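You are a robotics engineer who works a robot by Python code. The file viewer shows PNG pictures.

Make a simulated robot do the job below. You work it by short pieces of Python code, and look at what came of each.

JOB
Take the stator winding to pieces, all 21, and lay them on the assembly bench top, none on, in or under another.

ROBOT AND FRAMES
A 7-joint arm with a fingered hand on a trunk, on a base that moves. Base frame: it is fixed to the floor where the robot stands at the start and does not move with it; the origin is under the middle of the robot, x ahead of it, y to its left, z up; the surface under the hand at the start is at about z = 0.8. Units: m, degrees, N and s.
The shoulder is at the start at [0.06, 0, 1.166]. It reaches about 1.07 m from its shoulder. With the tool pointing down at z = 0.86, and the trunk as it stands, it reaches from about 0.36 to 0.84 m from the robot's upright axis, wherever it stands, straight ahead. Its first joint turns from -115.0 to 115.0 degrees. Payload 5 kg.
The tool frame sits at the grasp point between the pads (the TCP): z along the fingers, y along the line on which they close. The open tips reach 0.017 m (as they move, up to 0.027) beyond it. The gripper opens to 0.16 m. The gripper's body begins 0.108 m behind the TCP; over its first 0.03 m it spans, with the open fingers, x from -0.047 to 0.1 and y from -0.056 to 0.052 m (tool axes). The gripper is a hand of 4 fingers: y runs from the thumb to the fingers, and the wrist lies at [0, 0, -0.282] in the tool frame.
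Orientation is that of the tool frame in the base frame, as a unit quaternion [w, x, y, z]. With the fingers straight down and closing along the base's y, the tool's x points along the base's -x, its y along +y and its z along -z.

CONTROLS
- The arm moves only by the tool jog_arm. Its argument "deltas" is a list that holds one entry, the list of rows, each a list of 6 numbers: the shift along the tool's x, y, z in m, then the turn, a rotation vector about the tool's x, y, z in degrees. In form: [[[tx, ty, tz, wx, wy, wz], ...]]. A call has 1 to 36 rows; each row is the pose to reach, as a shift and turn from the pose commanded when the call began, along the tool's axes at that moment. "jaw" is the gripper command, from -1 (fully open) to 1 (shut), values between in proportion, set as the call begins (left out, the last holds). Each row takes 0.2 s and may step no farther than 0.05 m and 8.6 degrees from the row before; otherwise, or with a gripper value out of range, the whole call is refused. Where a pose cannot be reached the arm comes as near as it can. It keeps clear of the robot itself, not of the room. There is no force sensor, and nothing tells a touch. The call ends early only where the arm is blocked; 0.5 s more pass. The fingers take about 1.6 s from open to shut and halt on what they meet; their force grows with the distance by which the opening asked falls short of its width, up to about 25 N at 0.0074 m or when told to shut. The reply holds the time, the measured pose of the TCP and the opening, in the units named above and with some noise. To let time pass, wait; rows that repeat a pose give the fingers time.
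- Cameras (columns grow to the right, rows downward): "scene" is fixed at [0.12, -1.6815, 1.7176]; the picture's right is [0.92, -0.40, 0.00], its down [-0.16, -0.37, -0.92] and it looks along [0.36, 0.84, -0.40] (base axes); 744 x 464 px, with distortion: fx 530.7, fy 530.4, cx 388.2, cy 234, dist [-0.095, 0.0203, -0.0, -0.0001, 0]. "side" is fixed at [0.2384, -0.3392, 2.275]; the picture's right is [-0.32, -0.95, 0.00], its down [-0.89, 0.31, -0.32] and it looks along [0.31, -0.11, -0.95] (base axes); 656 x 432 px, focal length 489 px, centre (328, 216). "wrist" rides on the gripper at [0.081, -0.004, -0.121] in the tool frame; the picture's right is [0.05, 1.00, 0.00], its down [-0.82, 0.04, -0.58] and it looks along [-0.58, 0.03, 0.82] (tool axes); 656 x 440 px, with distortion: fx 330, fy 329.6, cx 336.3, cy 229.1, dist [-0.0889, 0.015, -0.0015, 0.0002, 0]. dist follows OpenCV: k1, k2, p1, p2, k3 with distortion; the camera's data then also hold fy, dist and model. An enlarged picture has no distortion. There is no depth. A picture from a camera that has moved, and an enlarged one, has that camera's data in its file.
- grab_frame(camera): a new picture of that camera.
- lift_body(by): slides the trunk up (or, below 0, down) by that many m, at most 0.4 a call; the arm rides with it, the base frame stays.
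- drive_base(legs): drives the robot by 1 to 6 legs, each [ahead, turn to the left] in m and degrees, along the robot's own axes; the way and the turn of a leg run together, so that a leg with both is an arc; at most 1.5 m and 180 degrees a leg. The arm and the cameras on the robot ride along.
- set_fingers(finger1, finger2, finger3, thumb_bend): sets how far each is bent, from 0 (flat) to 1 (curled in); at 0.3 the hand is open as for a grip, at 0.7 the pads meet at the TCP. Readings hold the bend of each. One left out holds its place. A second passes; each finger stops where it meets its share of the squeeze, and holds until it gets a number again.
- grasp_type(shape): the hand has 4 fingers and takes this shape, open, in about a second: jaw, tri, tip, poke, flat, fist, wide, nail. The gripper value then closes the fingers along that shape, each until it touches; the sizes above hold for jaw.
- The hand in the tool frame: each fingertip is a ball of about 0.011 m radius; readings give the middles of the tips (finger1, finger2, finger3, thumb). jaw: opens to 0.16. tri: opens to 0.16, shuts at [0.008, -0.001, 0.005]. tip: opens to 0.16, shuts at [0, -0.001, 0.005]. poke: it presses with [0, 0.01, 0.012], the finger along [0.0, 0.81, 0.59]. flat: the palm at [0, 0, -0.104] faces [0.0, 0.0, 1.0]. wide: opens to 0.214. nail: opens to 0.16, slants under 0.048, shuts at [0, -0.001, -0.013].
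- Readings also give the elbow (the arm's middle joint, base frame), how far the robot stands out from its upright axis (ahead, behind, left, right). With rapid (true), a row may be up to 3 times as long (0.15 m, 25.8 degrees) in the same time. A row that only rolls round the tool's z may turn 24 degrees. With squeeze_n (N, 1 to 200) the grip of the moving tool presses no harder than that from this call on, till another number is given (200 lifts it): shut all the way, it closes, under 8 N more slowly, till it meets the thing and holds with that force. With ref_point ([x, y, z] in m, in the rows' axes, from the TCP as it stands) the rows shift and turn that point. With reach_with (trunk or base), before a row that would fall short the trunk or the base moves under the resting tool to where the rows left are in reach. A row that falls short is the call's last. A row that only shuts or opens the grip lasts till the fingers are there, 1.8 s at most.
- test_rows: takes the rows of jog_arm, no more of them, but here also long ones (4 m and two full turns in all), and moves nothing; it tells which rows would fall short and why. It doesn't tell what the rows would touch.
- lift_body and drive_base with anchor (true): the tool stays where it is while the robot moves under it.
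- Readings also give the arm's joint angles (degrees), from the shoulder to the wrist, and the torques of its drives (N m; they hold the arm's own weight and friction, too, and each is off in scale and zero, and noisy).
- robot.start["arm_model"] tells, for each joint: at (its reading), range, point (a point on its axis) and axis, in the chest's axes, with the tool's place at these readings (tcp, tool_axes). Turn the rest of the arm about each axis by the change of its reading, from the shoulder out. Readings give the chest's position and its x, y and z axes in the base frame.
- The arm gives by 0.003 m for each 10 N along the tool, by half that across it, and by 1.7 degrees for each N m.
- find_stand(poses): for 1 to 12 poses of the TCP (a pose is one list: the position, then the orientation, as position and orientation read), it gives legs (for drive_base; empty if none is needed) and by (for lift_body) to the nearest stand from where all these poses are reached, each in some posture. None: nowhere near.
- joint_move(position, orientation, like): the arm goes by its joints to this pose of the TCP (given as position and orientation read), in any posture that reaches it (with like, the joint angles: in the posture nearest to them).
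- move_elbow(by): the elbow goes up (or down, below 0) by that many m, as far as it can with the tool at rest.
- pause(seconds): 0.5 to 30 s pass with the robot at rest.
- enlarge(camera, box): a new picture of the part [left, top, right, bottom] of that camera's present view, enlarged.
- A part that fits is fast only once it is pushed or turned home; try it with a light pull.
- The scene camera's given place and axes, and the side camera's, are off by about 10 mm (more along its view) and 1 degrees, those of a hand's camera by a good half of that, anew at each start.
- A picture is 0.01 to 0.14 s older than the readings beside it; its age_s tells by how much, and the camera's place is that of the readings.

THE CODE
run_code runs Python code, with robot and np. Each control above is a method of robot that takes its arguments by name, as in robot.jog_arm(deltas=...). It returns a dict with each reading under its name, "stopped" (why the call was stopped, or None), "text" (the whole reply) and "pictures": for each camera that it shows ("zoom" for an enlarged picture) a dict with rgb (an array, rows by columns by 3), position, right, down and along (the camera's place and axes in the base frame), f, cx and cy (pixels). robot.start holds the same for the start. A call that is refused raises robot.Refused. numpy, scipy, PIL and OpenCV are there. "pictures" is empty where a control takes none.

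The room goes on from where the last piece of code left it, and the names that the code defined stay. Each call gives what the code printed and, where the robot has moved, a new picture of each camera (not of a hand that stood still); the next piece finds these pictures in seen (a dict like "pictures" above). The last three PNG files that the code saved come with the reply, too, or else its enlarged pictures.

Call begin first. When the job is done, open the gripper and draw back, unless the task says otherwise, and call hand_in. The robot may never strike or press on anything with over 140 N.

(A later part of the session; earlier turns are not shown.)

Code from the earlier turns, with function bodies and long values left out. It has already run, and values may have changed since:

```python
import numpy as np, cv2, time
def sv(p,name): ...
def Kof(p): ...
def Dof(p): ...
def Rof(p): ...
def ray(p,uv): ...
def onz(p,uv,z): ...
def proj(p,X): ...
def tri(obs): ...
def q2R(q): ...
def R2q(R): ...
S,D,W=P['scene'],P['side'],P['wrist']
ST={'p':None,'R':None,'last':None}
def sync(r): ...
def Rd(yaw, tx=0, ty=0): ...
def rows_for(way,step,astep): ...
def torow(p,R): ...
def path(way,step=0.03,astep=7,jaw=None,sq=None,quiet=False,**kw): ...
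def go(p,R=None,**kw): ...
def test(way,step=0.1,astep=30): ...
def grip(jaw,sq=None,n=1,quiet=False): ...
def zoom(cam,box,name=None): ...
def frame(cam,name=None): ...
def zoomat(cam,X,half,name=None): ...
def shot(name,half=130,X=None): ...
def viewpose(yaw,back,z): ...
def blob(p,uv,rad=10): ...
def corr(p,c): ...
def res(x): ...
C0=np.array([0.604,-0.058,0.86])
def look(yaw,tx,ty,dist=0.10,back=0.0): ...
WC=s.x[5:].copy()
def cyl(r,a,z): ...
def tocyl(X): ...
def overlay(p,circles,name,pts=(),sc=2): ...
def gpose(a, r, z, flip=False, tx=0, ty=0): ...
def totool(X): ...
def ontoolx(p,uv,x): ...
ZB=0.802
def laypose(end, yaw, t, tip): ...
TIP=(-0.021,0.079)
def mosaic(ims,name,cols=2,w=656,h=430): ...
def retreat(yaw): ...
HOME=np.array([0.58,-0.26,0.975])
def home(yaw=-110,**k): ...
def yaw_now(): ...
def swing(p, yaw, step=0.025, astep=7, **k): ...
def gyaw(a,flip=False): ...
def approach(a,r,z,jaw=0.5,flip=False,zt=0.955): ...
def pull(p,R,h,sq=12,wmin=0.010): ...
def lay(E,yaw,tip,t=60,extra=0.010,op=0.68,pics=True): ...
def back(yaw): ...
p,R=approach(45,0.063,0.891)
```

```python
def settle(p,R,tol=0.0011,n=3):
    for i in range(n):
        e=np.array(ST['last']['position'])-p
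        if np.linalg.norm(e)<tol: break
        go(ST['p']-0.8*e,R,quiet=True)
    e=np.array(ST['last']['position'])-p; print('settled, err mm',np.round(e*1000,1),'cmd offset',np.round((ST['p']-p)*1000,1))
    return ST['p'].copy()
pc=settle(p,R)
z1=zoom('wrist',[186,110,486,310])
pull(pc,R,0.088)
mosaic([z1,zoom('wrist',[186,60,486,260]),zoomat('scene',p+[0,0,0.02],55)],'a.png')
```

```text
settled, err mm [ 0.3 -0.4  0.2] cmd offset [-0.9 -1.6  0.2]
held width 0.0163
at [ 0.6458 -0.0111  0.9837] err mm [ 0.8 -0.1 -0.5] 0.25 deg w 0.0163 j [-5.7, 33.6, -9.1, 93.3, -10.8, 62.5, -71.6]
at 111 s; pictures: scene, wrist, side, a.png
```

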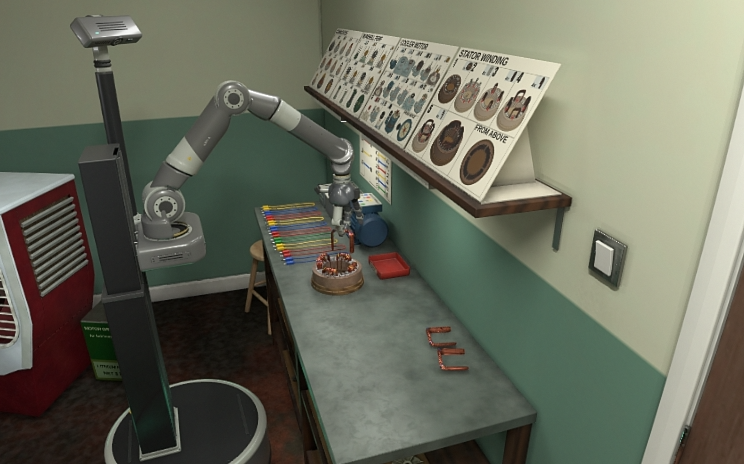

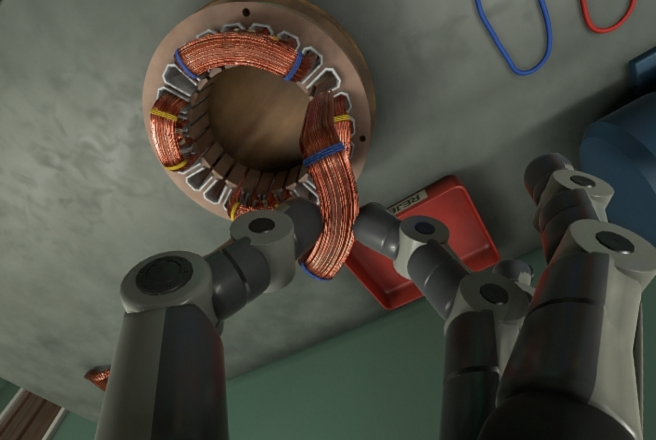

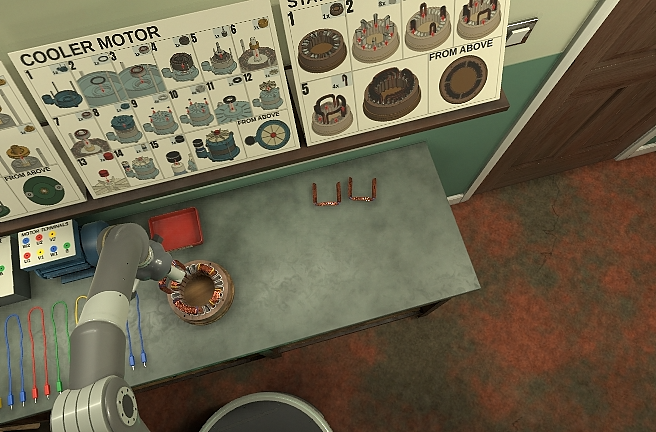

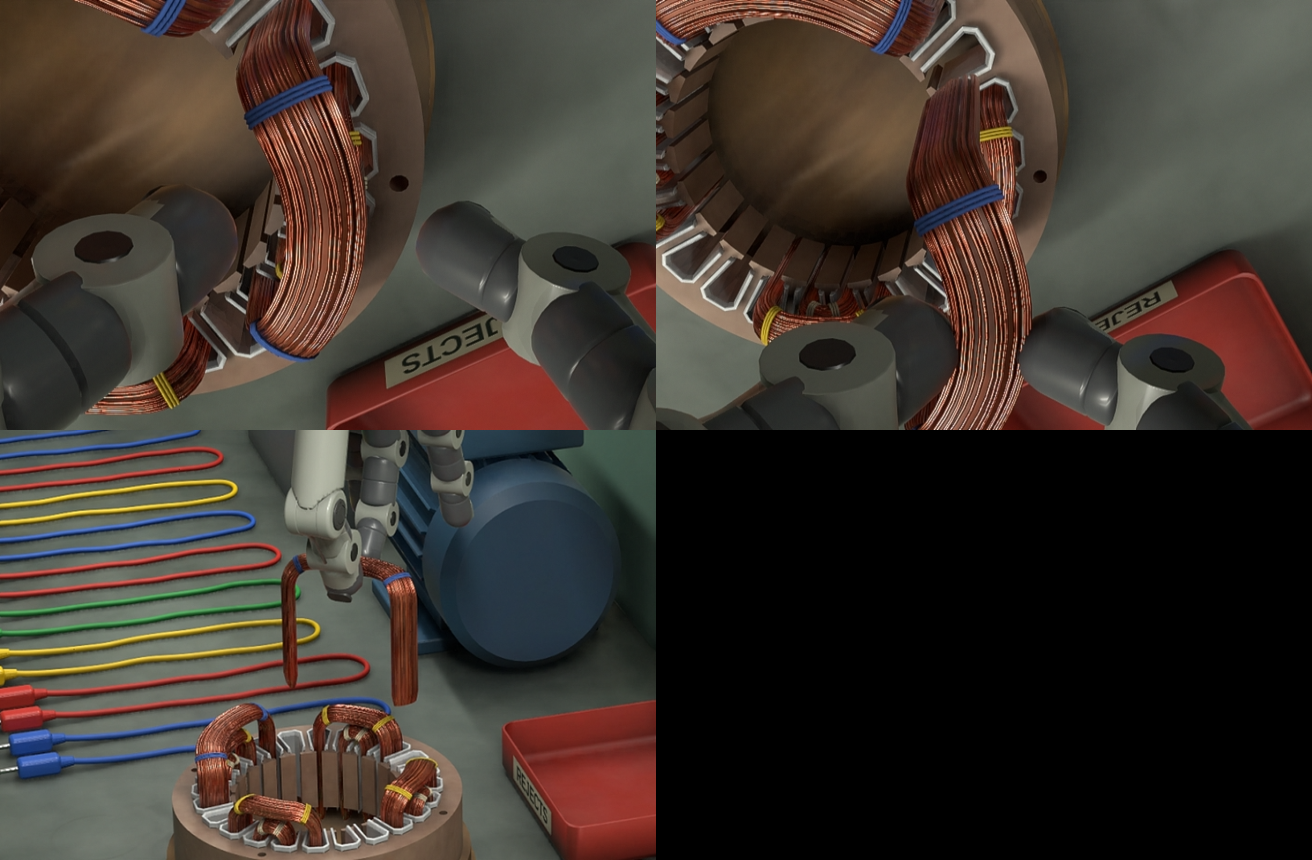

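```python
swing(HOME+[0,0,0.01],-110,step=0.02,astep=5)
lay((0.795,-0.40),-97,TIP,extra=0.002)
```

```text
at [ 0.5808 -0.2592  0.9852] err mm [0.8 0.8 0.2] 0.33 deg w 0.0163 j [6.2, 35.8, -27.7, 93.6, 1.4, 65.1, -38.3]
at [ 0.7371 -0.3936  0.8575] err mm [-0.4 -0.7 -0.2] 0.35 deg w 0.016 j [83.9, 87.2, 64.9, 94.0, 27.0, -17.5, -99.6]
at 122 s; pictures: scene, wrist, side, lay.png
```

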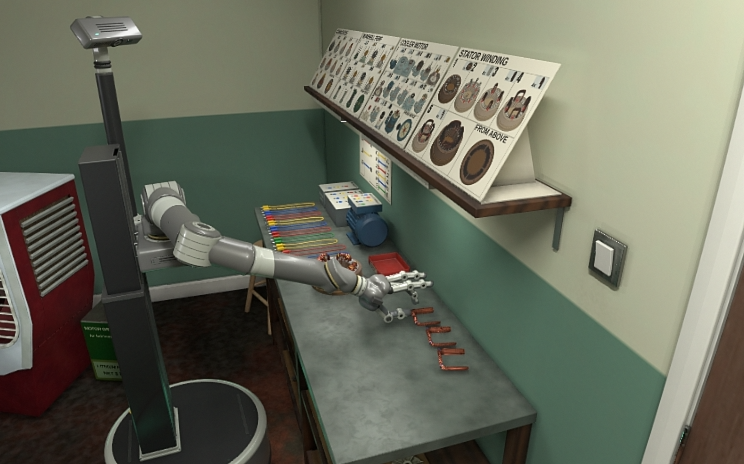

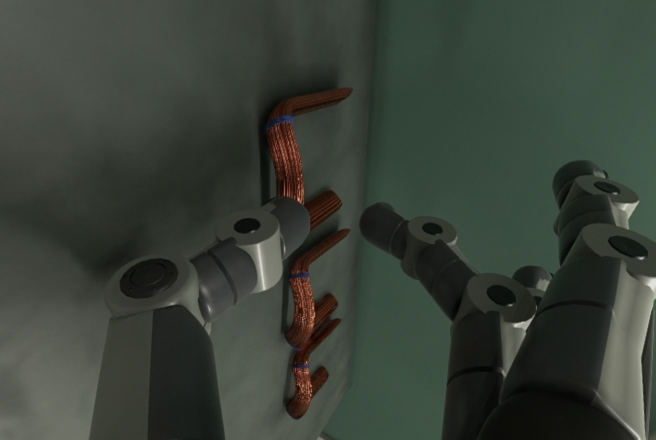

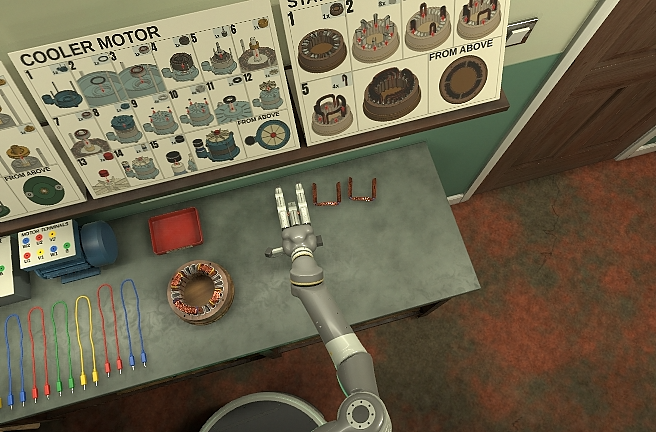

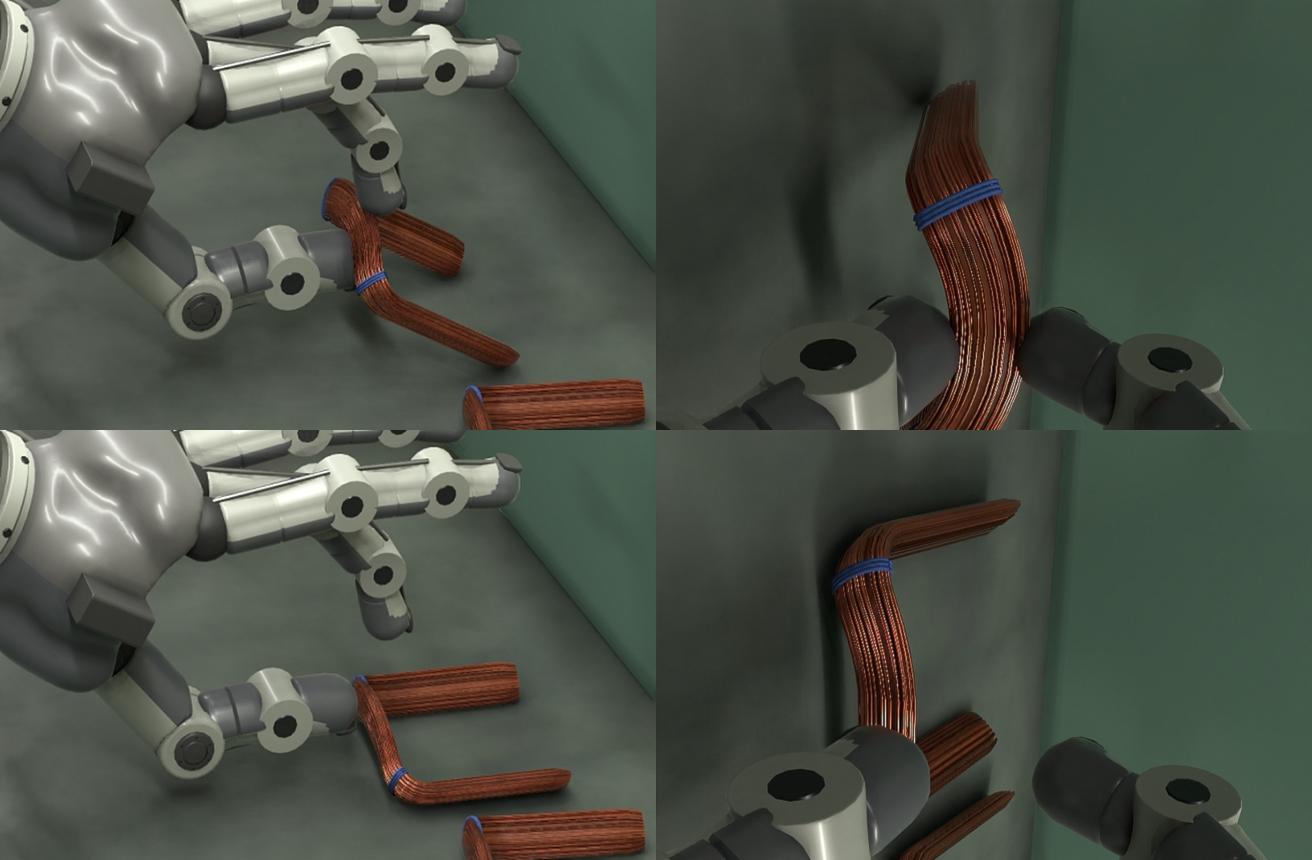

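```python
back(-97)
p,R=approach(135,0.063,0.891); pc=settle(p,R)
mosaic([zoom('wrist',[186,110,486,310]),zoomat('scene',p,60)],'a.png')
```

```text
at [ 0.556  -0.0155  0.8955] err mm [ 0.4  0.6 -0.5] 0.13 deg w 0.0385 j [10.0, 31.9, 9.9, 113.1, -19.9, 41.3, -144.0]
settled, err mm [ 0.4  0.6 -0.5] cmd offset [0. 0. 0.]
at 135 s; pictures: scene, wrist, side, a.png
```

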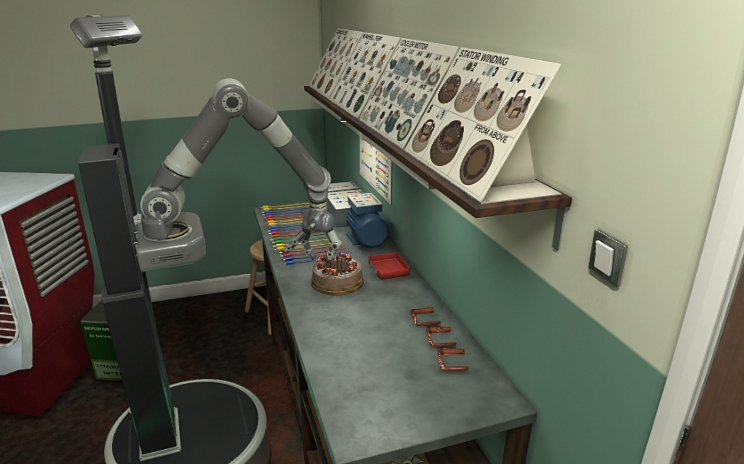

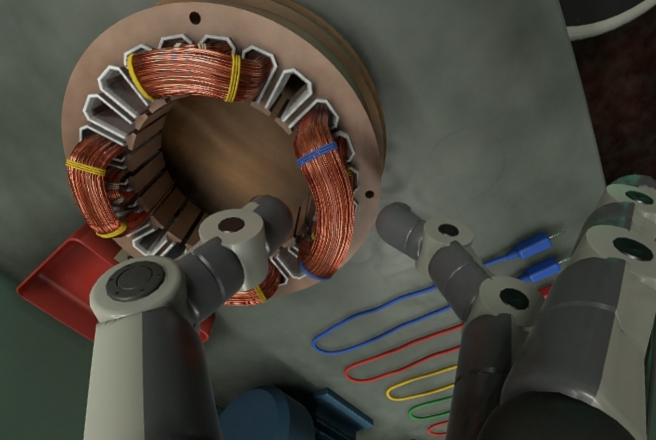

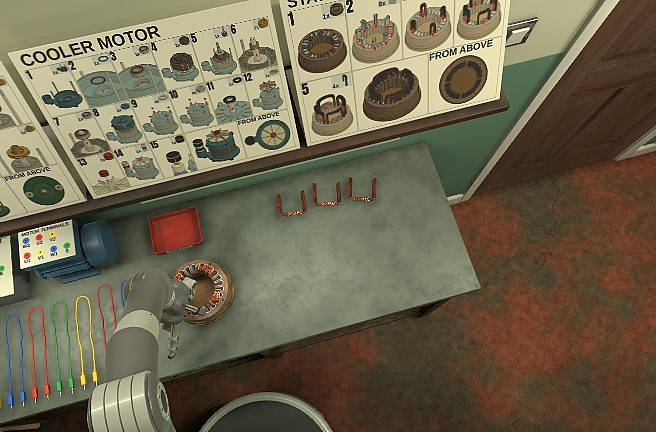

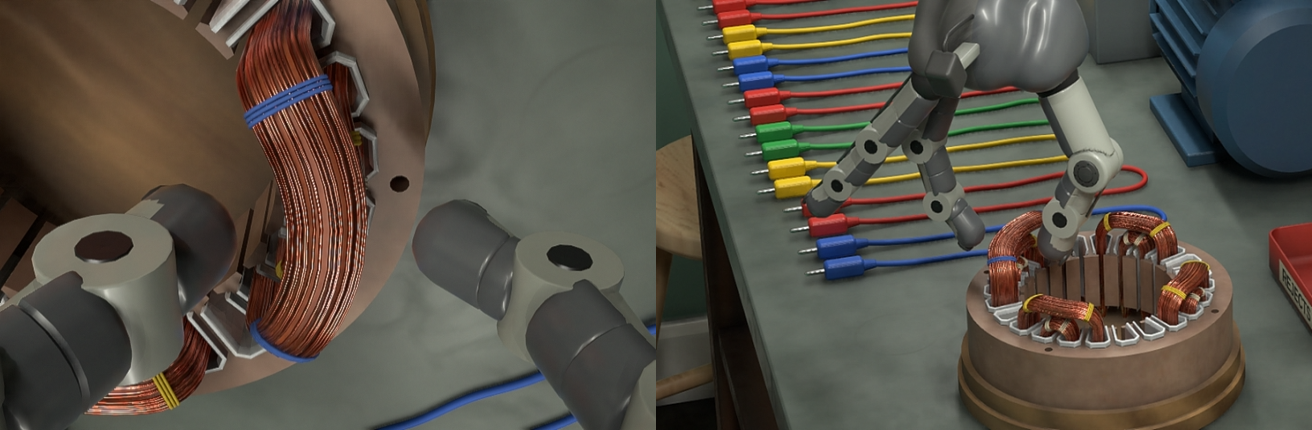

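```python
pull(pc,R,0.088)
mosaic([zoom('wrist',[186,60,486,260]),zoomat('scene',p+[0,0,0.02],55)],'a.png')
```

```text
held width 0.0138
at [ 0.5582 -0.0153  0.9816] err mm [ 2.6  0.8 -2.4] 0.13 deg w 0.0136 j [12.0, 23.1, 12.1, 111.1, -21.0, 54.1, -149.9]
at 140 s; pictures: scene, wrist, side, a.png
```

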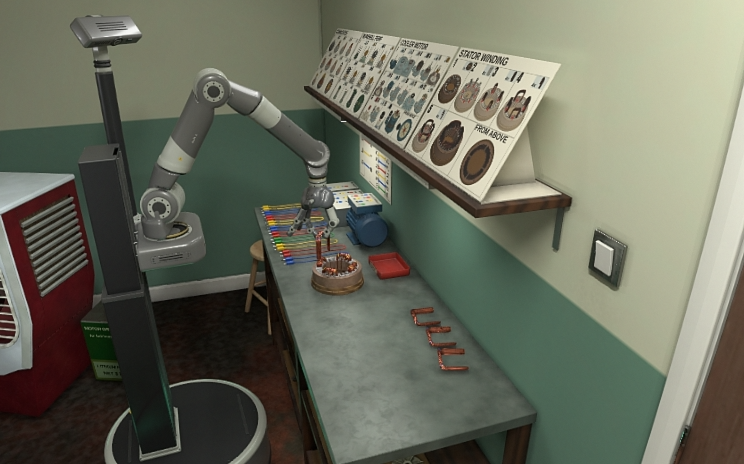

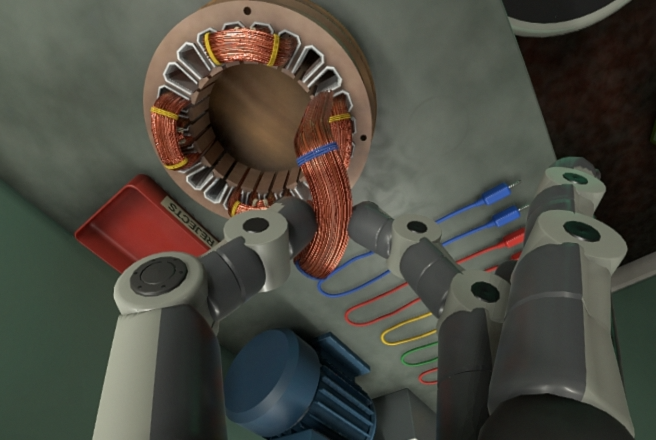

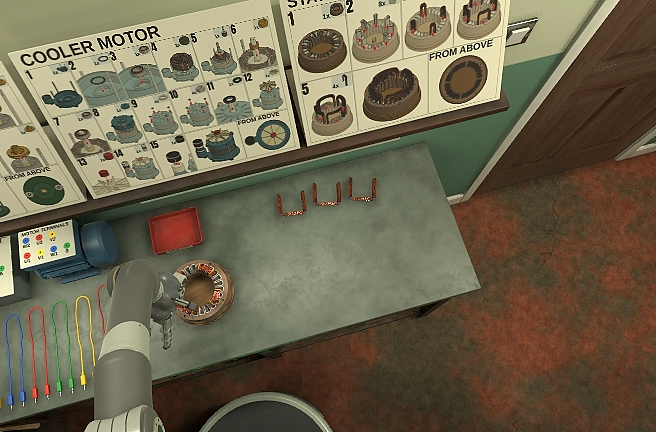

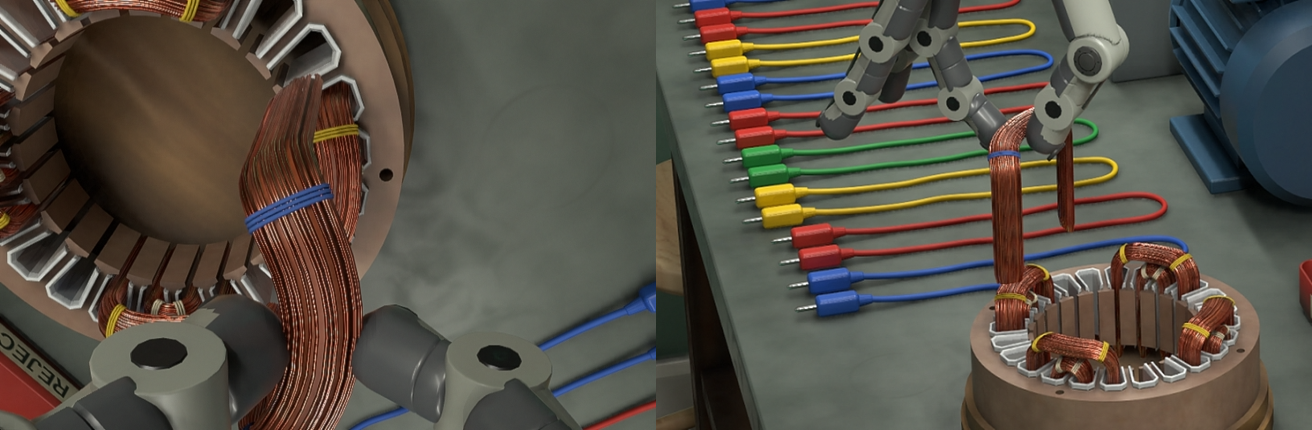

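```python
swing(HOME+[0,0,0.01],-110,step=0.015,astep=6)
lay((0.803,-0.287),-94,TIP,extra=0.003)
back(-94)
V2=[]
def shot2(name=None,half=170):
    z=corr(zoomat('wrist',C0,half,name),WC); V2.append(z); return z
go([0.604,-0.05,0.96],Rd(-131)); 
go(*look(-131,0,28,0.09,0.03)); shot2('a.png',190)
go(*look(-131,0,-20,0.10,0.035)); shot2('b.png',190)
```

```text
at [ 0.5812 -0.2608  0.9847] err mm [ 1.2 -0.8 -0.3] 0.12 deg w 0.0129 j [8.0, 35.2, -25.3, 93.7, 0.1, 64.6, -37.1]
at [ 0.7439 -0.2839  0.8578] err mm [-1.3 -0.9  1.1] 0.25 deg w 0.0121 j [78.9, 84.5, 62.2, 104.1, 16.6, -28.5, -79.4]
at [ 0.6042 -0.0518  0.9613] err mm [ 0.2 -1.8  1.3] 0.22 deg w 0.0255 j [-17.8, 34.4, -29.7, 102.2, 6.4, 57.4, 3.5]
at [ 0.5941 -0.0685  0.9547] err mm [0.4 1.4 1.2] 0.35 deg w 0.0255 j [11.1, 28.0, -11.2, 116.1, 42.6, 46.0, -36.1]
at [ 0.6486 -0.0074  0.9419] err mm [ 0.6 -0.  -0.1] 0.26 deg w 0.0255 j [-26.2, 52.2, -33.1, 78.2, -12.0, 82.1, 13.2]
at 164 s; pictures: scene, wrist, side, lay.png, a.png, b.png
```

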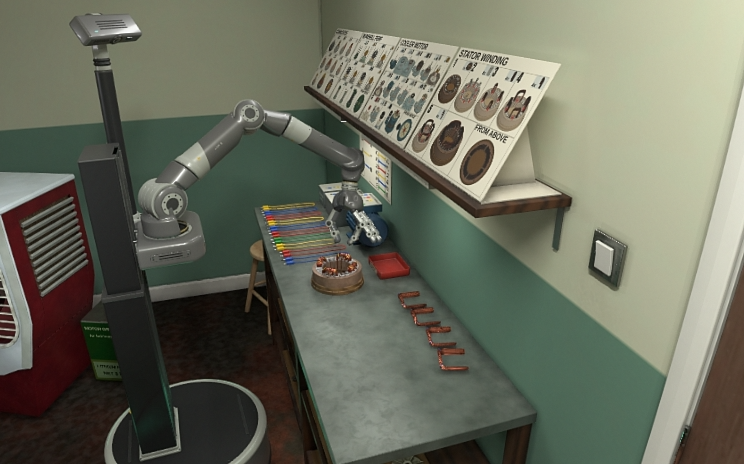

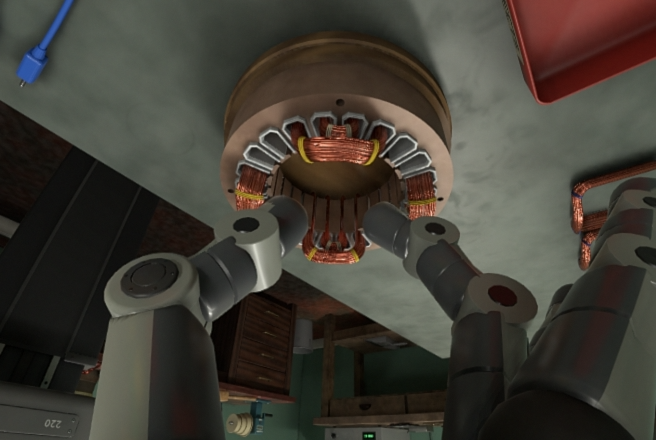

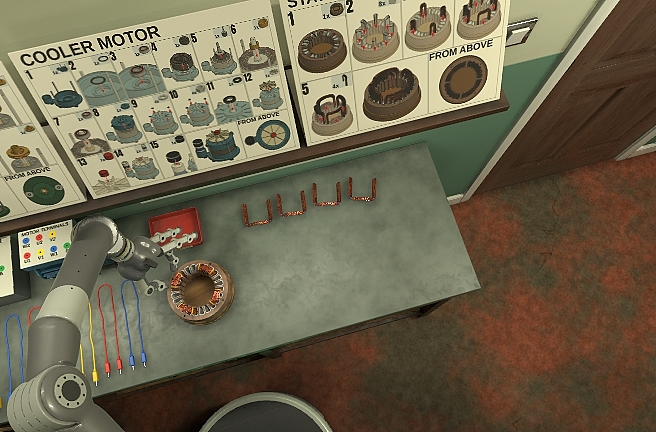

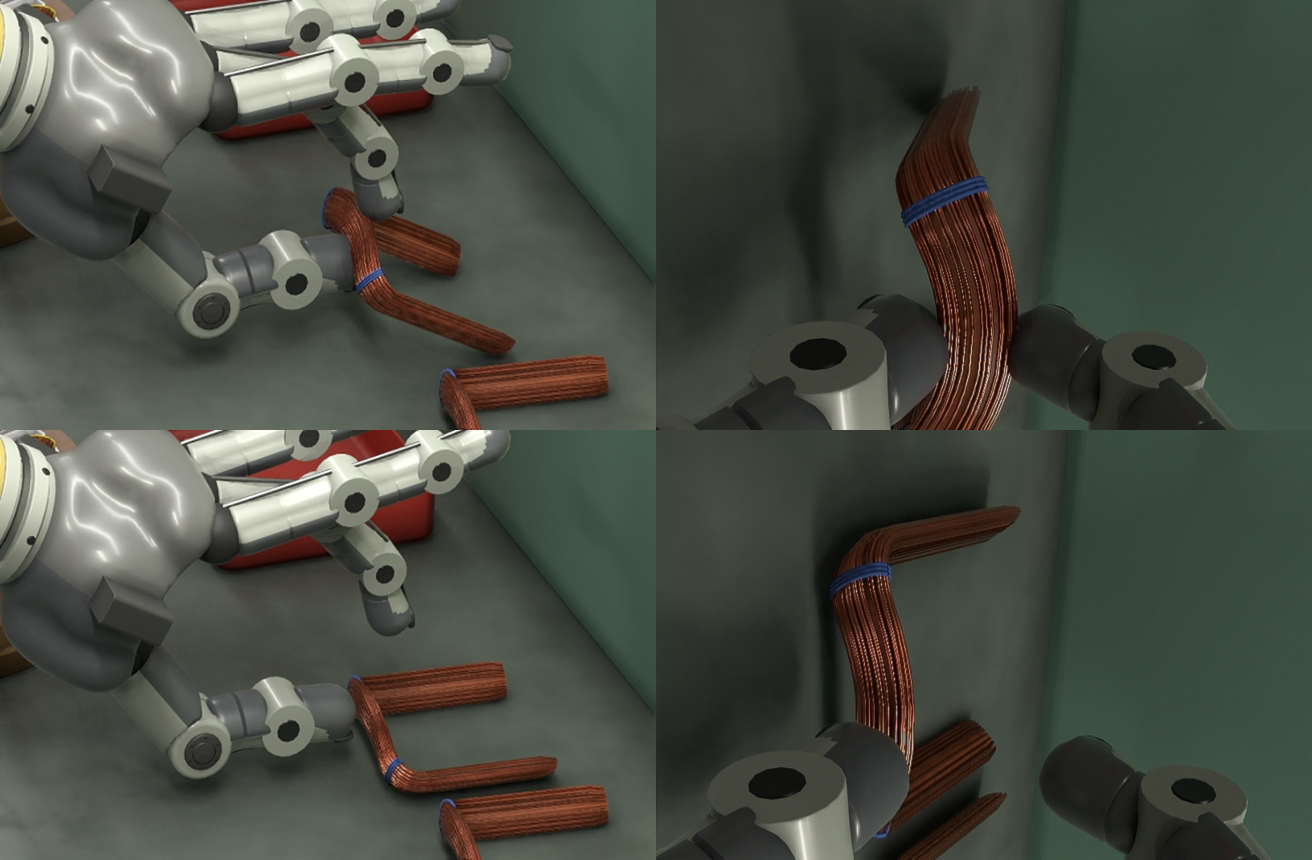

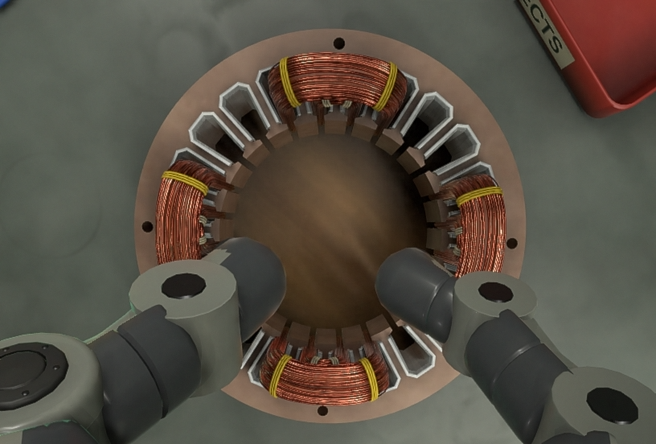

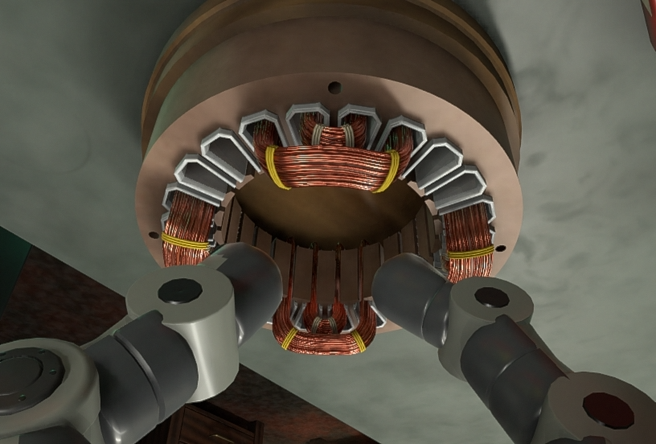

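```python
A_,B_=V2[-2:]
for n,u1,u2 in [('outL',(284,59),(271,148)),('inL',(296,106),(286,189)),('outR',(395,65),(393,151)),('inR',(378,110),(378,191)),('hole',(338.5,43),(334.5,88)),('liner',(236,82),(217,130))]:
    X,e=tri([(A_,u1),(B_,u2)]); print(n,tocyl(X),e)
go([0.61,-0.06,0.955],Rd(-131))
p,R=approach(315,0.063,0.8815); pc=settle(p,R)
mosaic([zoom('wrist',[186,110,486,310]),zoomat('scene',p,45)],'a.png')
```

```text
outL [ 0.0736 63.0785  0.8816] [0.7, 0.9]
inL [ 0.0547 63.8709  0.8829] [1.7, 1.8]
outR [ 0.0731 28.1523  0.8806] [2.9, 3.3]
inR [ 0.0544 27.3937  0.882 ] [0.3, 0.3]
hole [ 0.0827 45.8199  0.8637] [1.0, 1.2]
liner [ 0.0781 79.9757  0.8657] [1.1, 1.3]
at [ 0.6094 -0.0576  0.9552] err mm [-0.6  2.4  0.2] 0.14 deg w 0.0255 j [-16.4, 35.6, -29.3, 100.9, 6.7, 57.7, 2.7]
at [ 0.6526 -0.0998  0.8859] err mm [ 0.1 -0.1 -0.6] 0.23 deg w 0.0387 j [-8.5, 47.1, -25.5, 91.5, 10.6, 55.1, -1.3]
settled, err mm [ 0.1 -0.1 -0.6] cmd offset [0. 0. 0.]
at 168 s; pictures: scene, wrist, side, a.png
```

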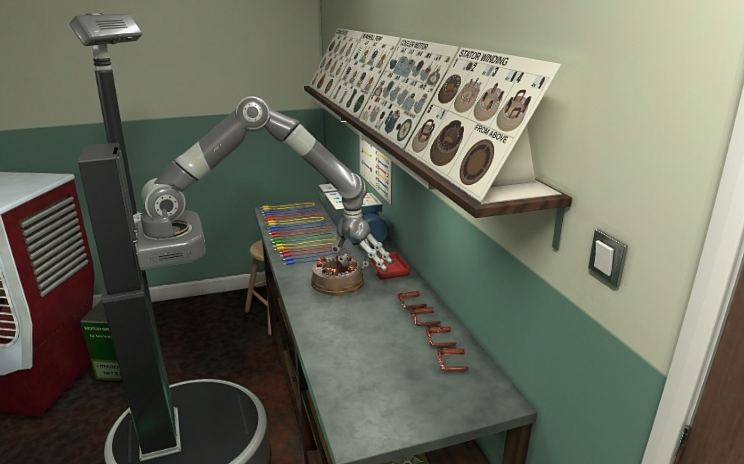

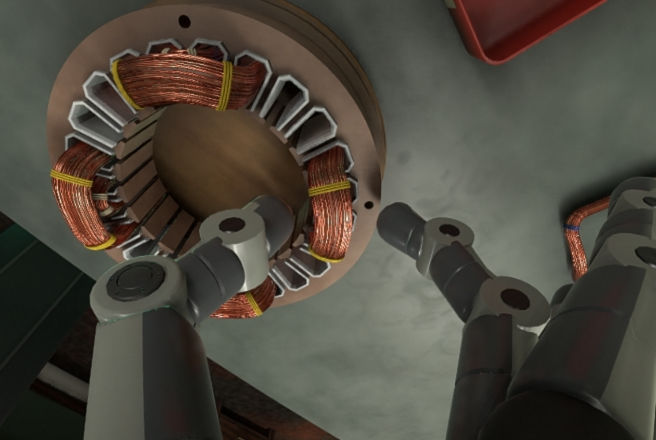

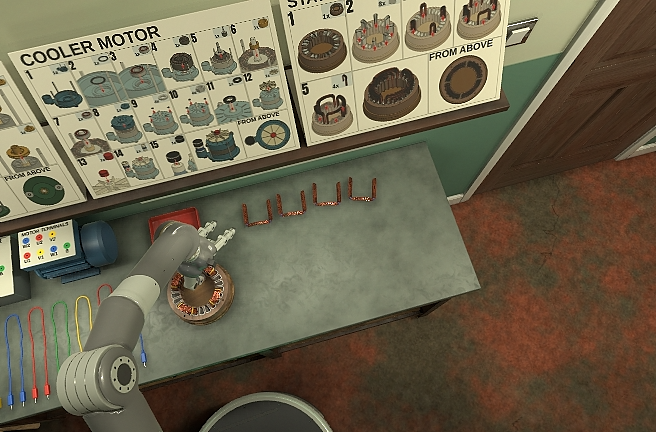

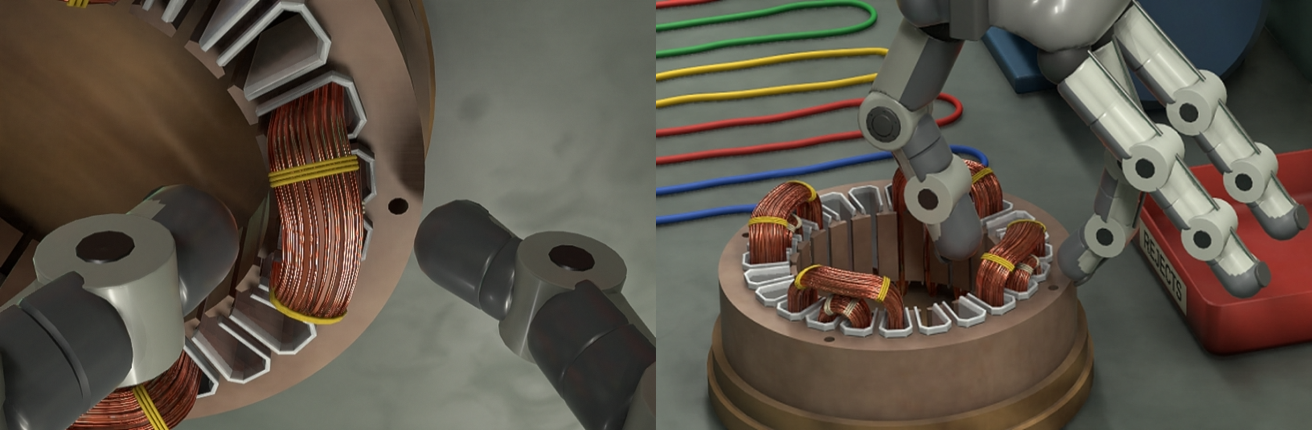

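```python
pull(pc,R,0.084)
mosaic([zoom('wrist',[186,60,486,260]),zoomat('scene',p+[0,0,0.02],55)],'a.png')
```

```text
held width 0.0136
at [ 0.6537 -0.1014  0.9709] err mm [ 1.2 -1.7  0.4] 0.19 deg w 0.0126 j [-10.2, 39.9, -28.1, 90.0, 3.7, 65.0, -1.7]
at 173 s; pictures: scene, wrist, side, a.png
```

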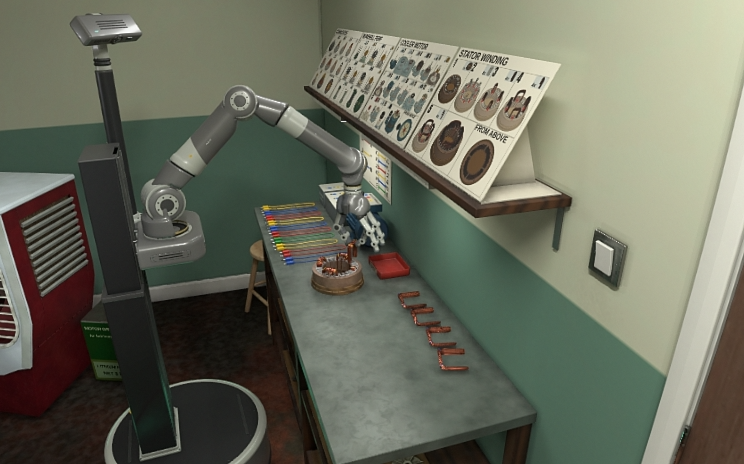

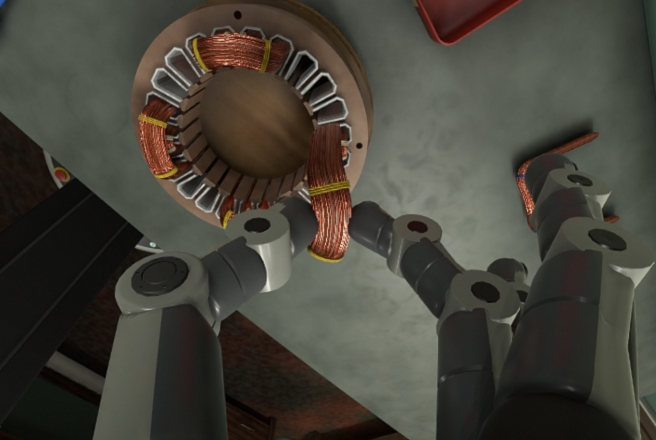

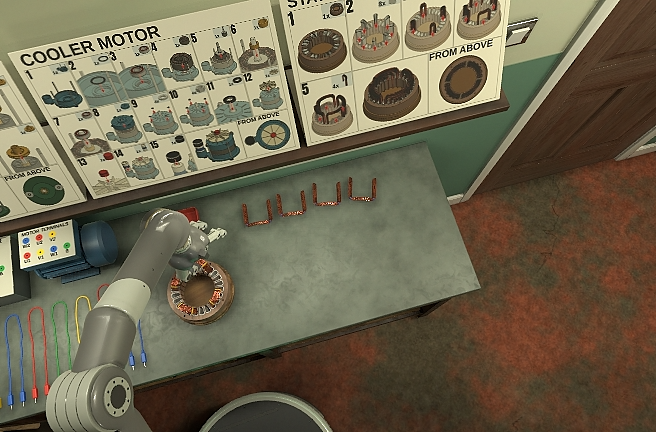

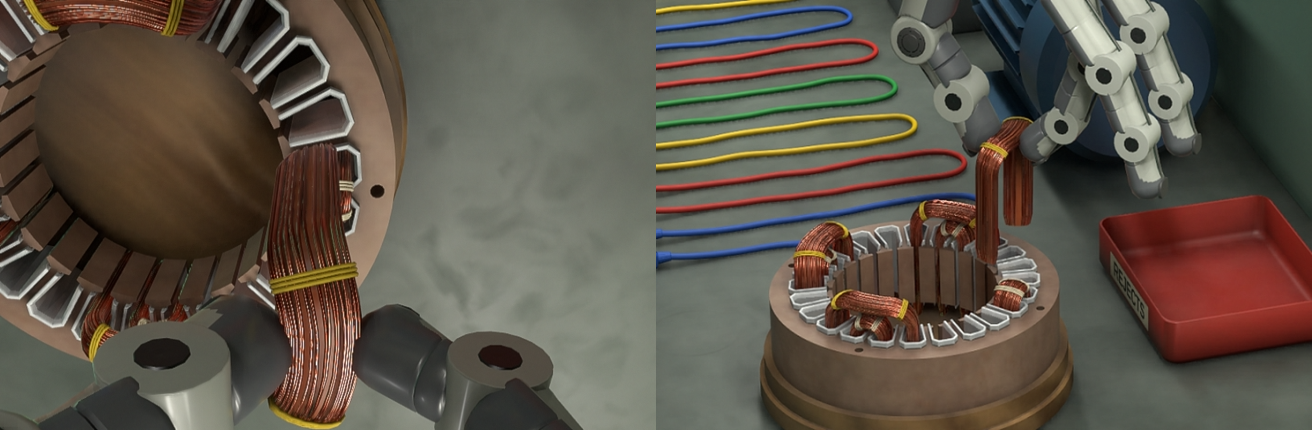

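```python
TIPM=(-0.015,0.070)
swing(HOME,-110,step=0.02,astep=5)
lay((0.645,-0.61),-100,TIPM,t=57,extra=0.002)
```

```text
at [ 0.5802 -0.2593  0.9729] err mm [ 0.2  0.7 -2.1] 0.31 deg w 0.0126 j [8.6, 36.6, -24.3, 94.3, 0.8, 62.3, -36.3]
at [ 0.5954 -0.6021  0.8505] err mm [ 0.2 -0.9 -0.2] 0.19 deg w 0.0122 j [87.2, 75.0, 41.4, 77.3, 48.6, 19.8, -127.3]
at 184 s; pictures: scene, wrist, side, lay.png
```

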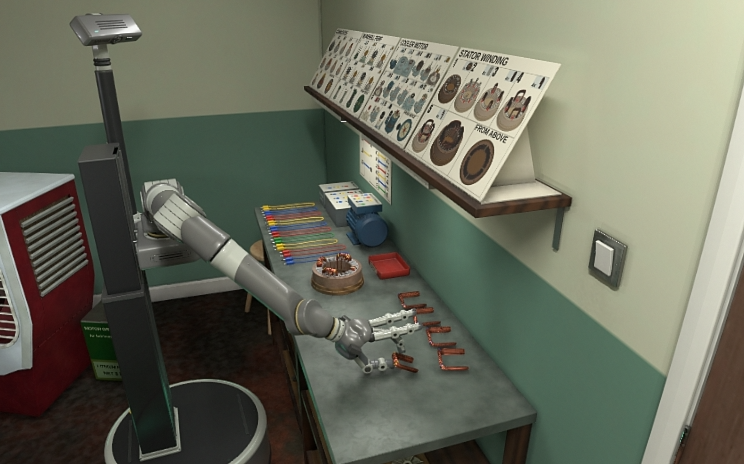

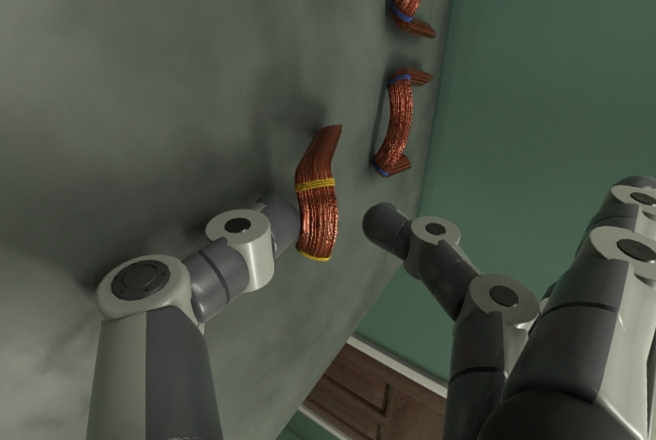

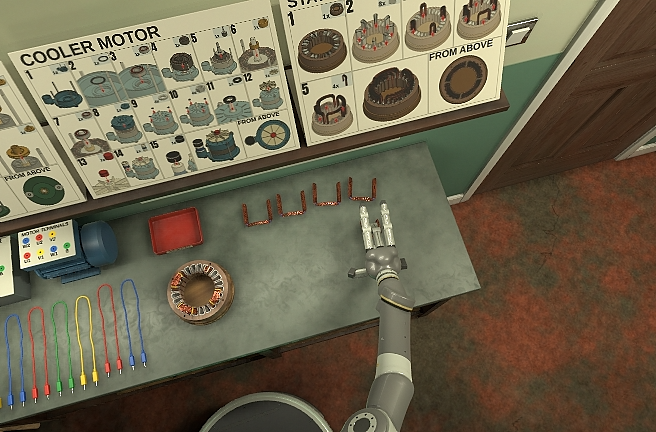

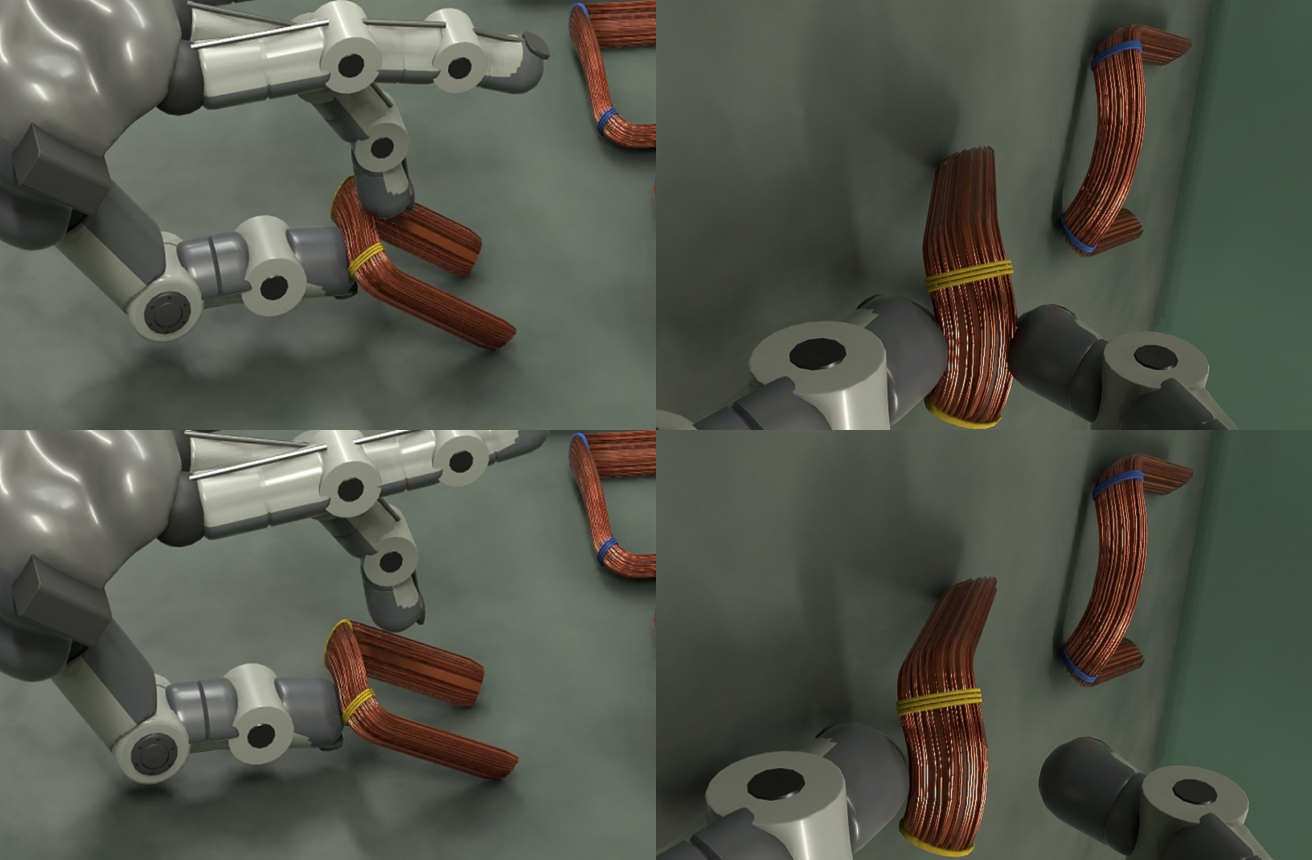

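```python
def retreat(yaw):
    p0,R0=ST['p'],ST['R']; h=np.array([np.cos(np.radians(yaw+90)),np.sin(np.radians(yaw+90)),0])
    p1=p0-h*0.012; p2=p0-h*0.025+[0,0,0.004]; p3=p2-h*0.01+[0,0,0.05]
    path([(p1,R0,0.002),(p2,R0,0.005),(p3,R0,0.02)],quiet=True)
back(-100)
p,R=approach(225,0.063,0.8815); pc=settle(p,R)
z1=zoom('wrist',[186,110,486,310])
pull(pc,R,0.084)
mosaic([z1,zoom('wrist',[186,60,486,260]),zoomat('scene',p+[0,0,0.02],55),zoomat('scene',[0.63,-0.6,0.81],55)],'a.png')
```

```text
at [ 0.5618 -0.1062  0.8863] err mm [-0.5  0.2 -0.2] 0.15 deg w 0.0412 j [-24.7, 45.5, -46.4, 109.8, 32.3, 53.0, 69.0]
settled, err mm [-0.5  0.2 -0.2] cmd offset [0. 0. 0.]
held width 0.0163
at [ 0.5624 -0.1075  0.9709] err mm [ 0.1 -1.1  0.4] 0.27 deg w 0.0163 j [-29.5, 37.7, -53.2, 108.6, 21.1, 62.0, 72.2]
at 201 s; pictures: scene, wrist, side, a.png
```

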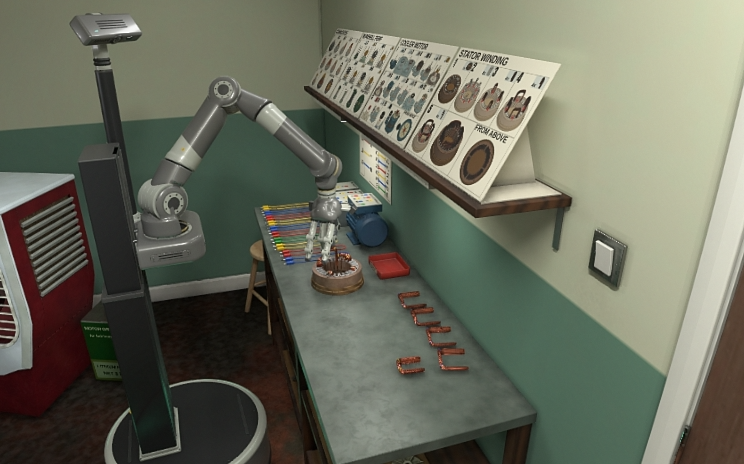

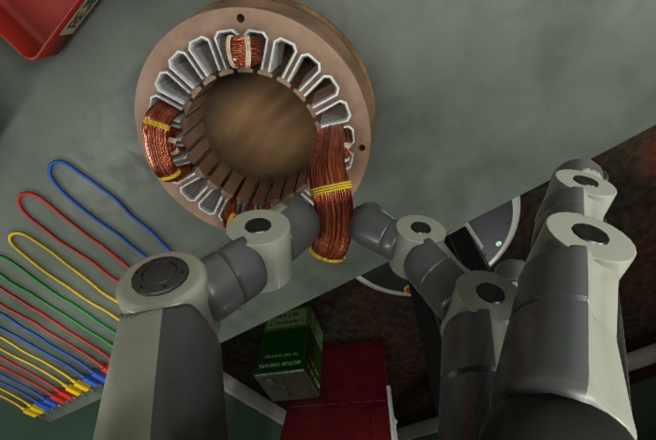

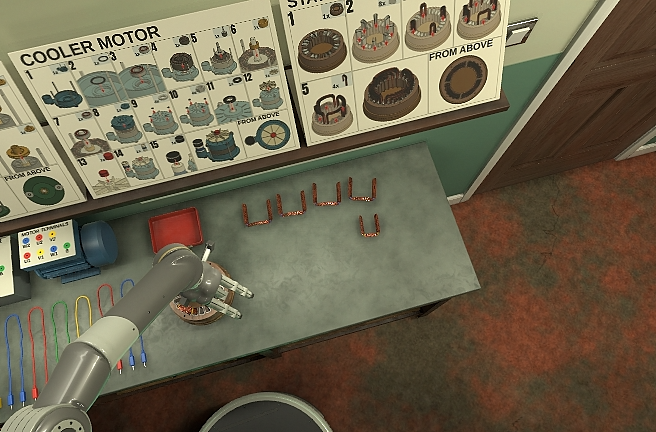

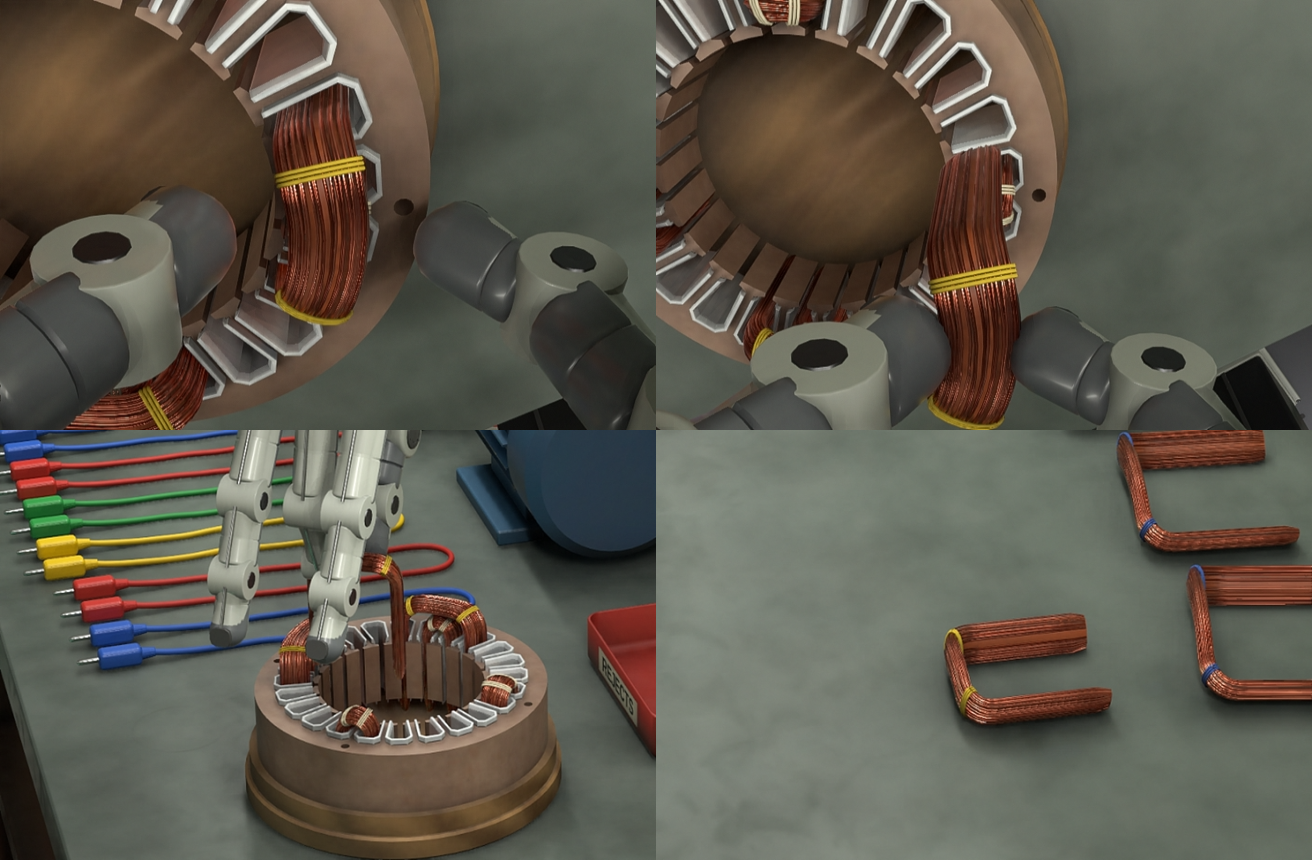

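```python
swing(HOME,-110,step=0.02,astep=5)
lay((0.655,-0.52),-100,TIPM,t=57,extra=0.002)
back(-100)
p,R=approach(45,0.063,0.8815); pc=settle(p,R)
z1=zoom('wrist',[186,110,486,310])
pull(pc,R,0.084)
mosaic([z1,zoom('wrist',[186,60,486,260]),zoomat('scene',p+[0,0,0.02],55),zoomat('scene',[0.63,-0.55,0.81],55)],'a.png')
```

```text
at [ 0.5792 -0.2592  0.975 ] err mm [-0.8  0.8  0. ] 0.20 deg w 0.0151 j [10.1, 36.0, -22.3, 94.4, -0.4, 61.9, -35.0]
at [ 0.6043 -0.5114  0.8519] err mm [-0.9 -0.2  1.2] 0.16 deg w 0.0152 j [97.2, 81.1, 58.1, 94.5, 30.7, -2.8, -110.4]
at [ 0.647  -0.0092  0.8858] err mm [ 1.1  0.2 -0.7] 0.26 deg w 0.0395 j [2.4, 42.4, 2.1, 94.6, -15.3, 50.1, -61.5]
settled, err mm [ 0.   0.9 -0.3] cmd offset [-0.6  0.1 -0.3]
held width 0.0141
at [ 0.6459 -0.0086  0.9707] err mm [0.6 0.8 0.5] 0.23 deg w 0.0141 j [1.6, 34.8, 0.9, 93.7, -16.9, 60.2, -65.7]
at 230 s; pictures: scene, wrist, side, lay.png, a.png
```

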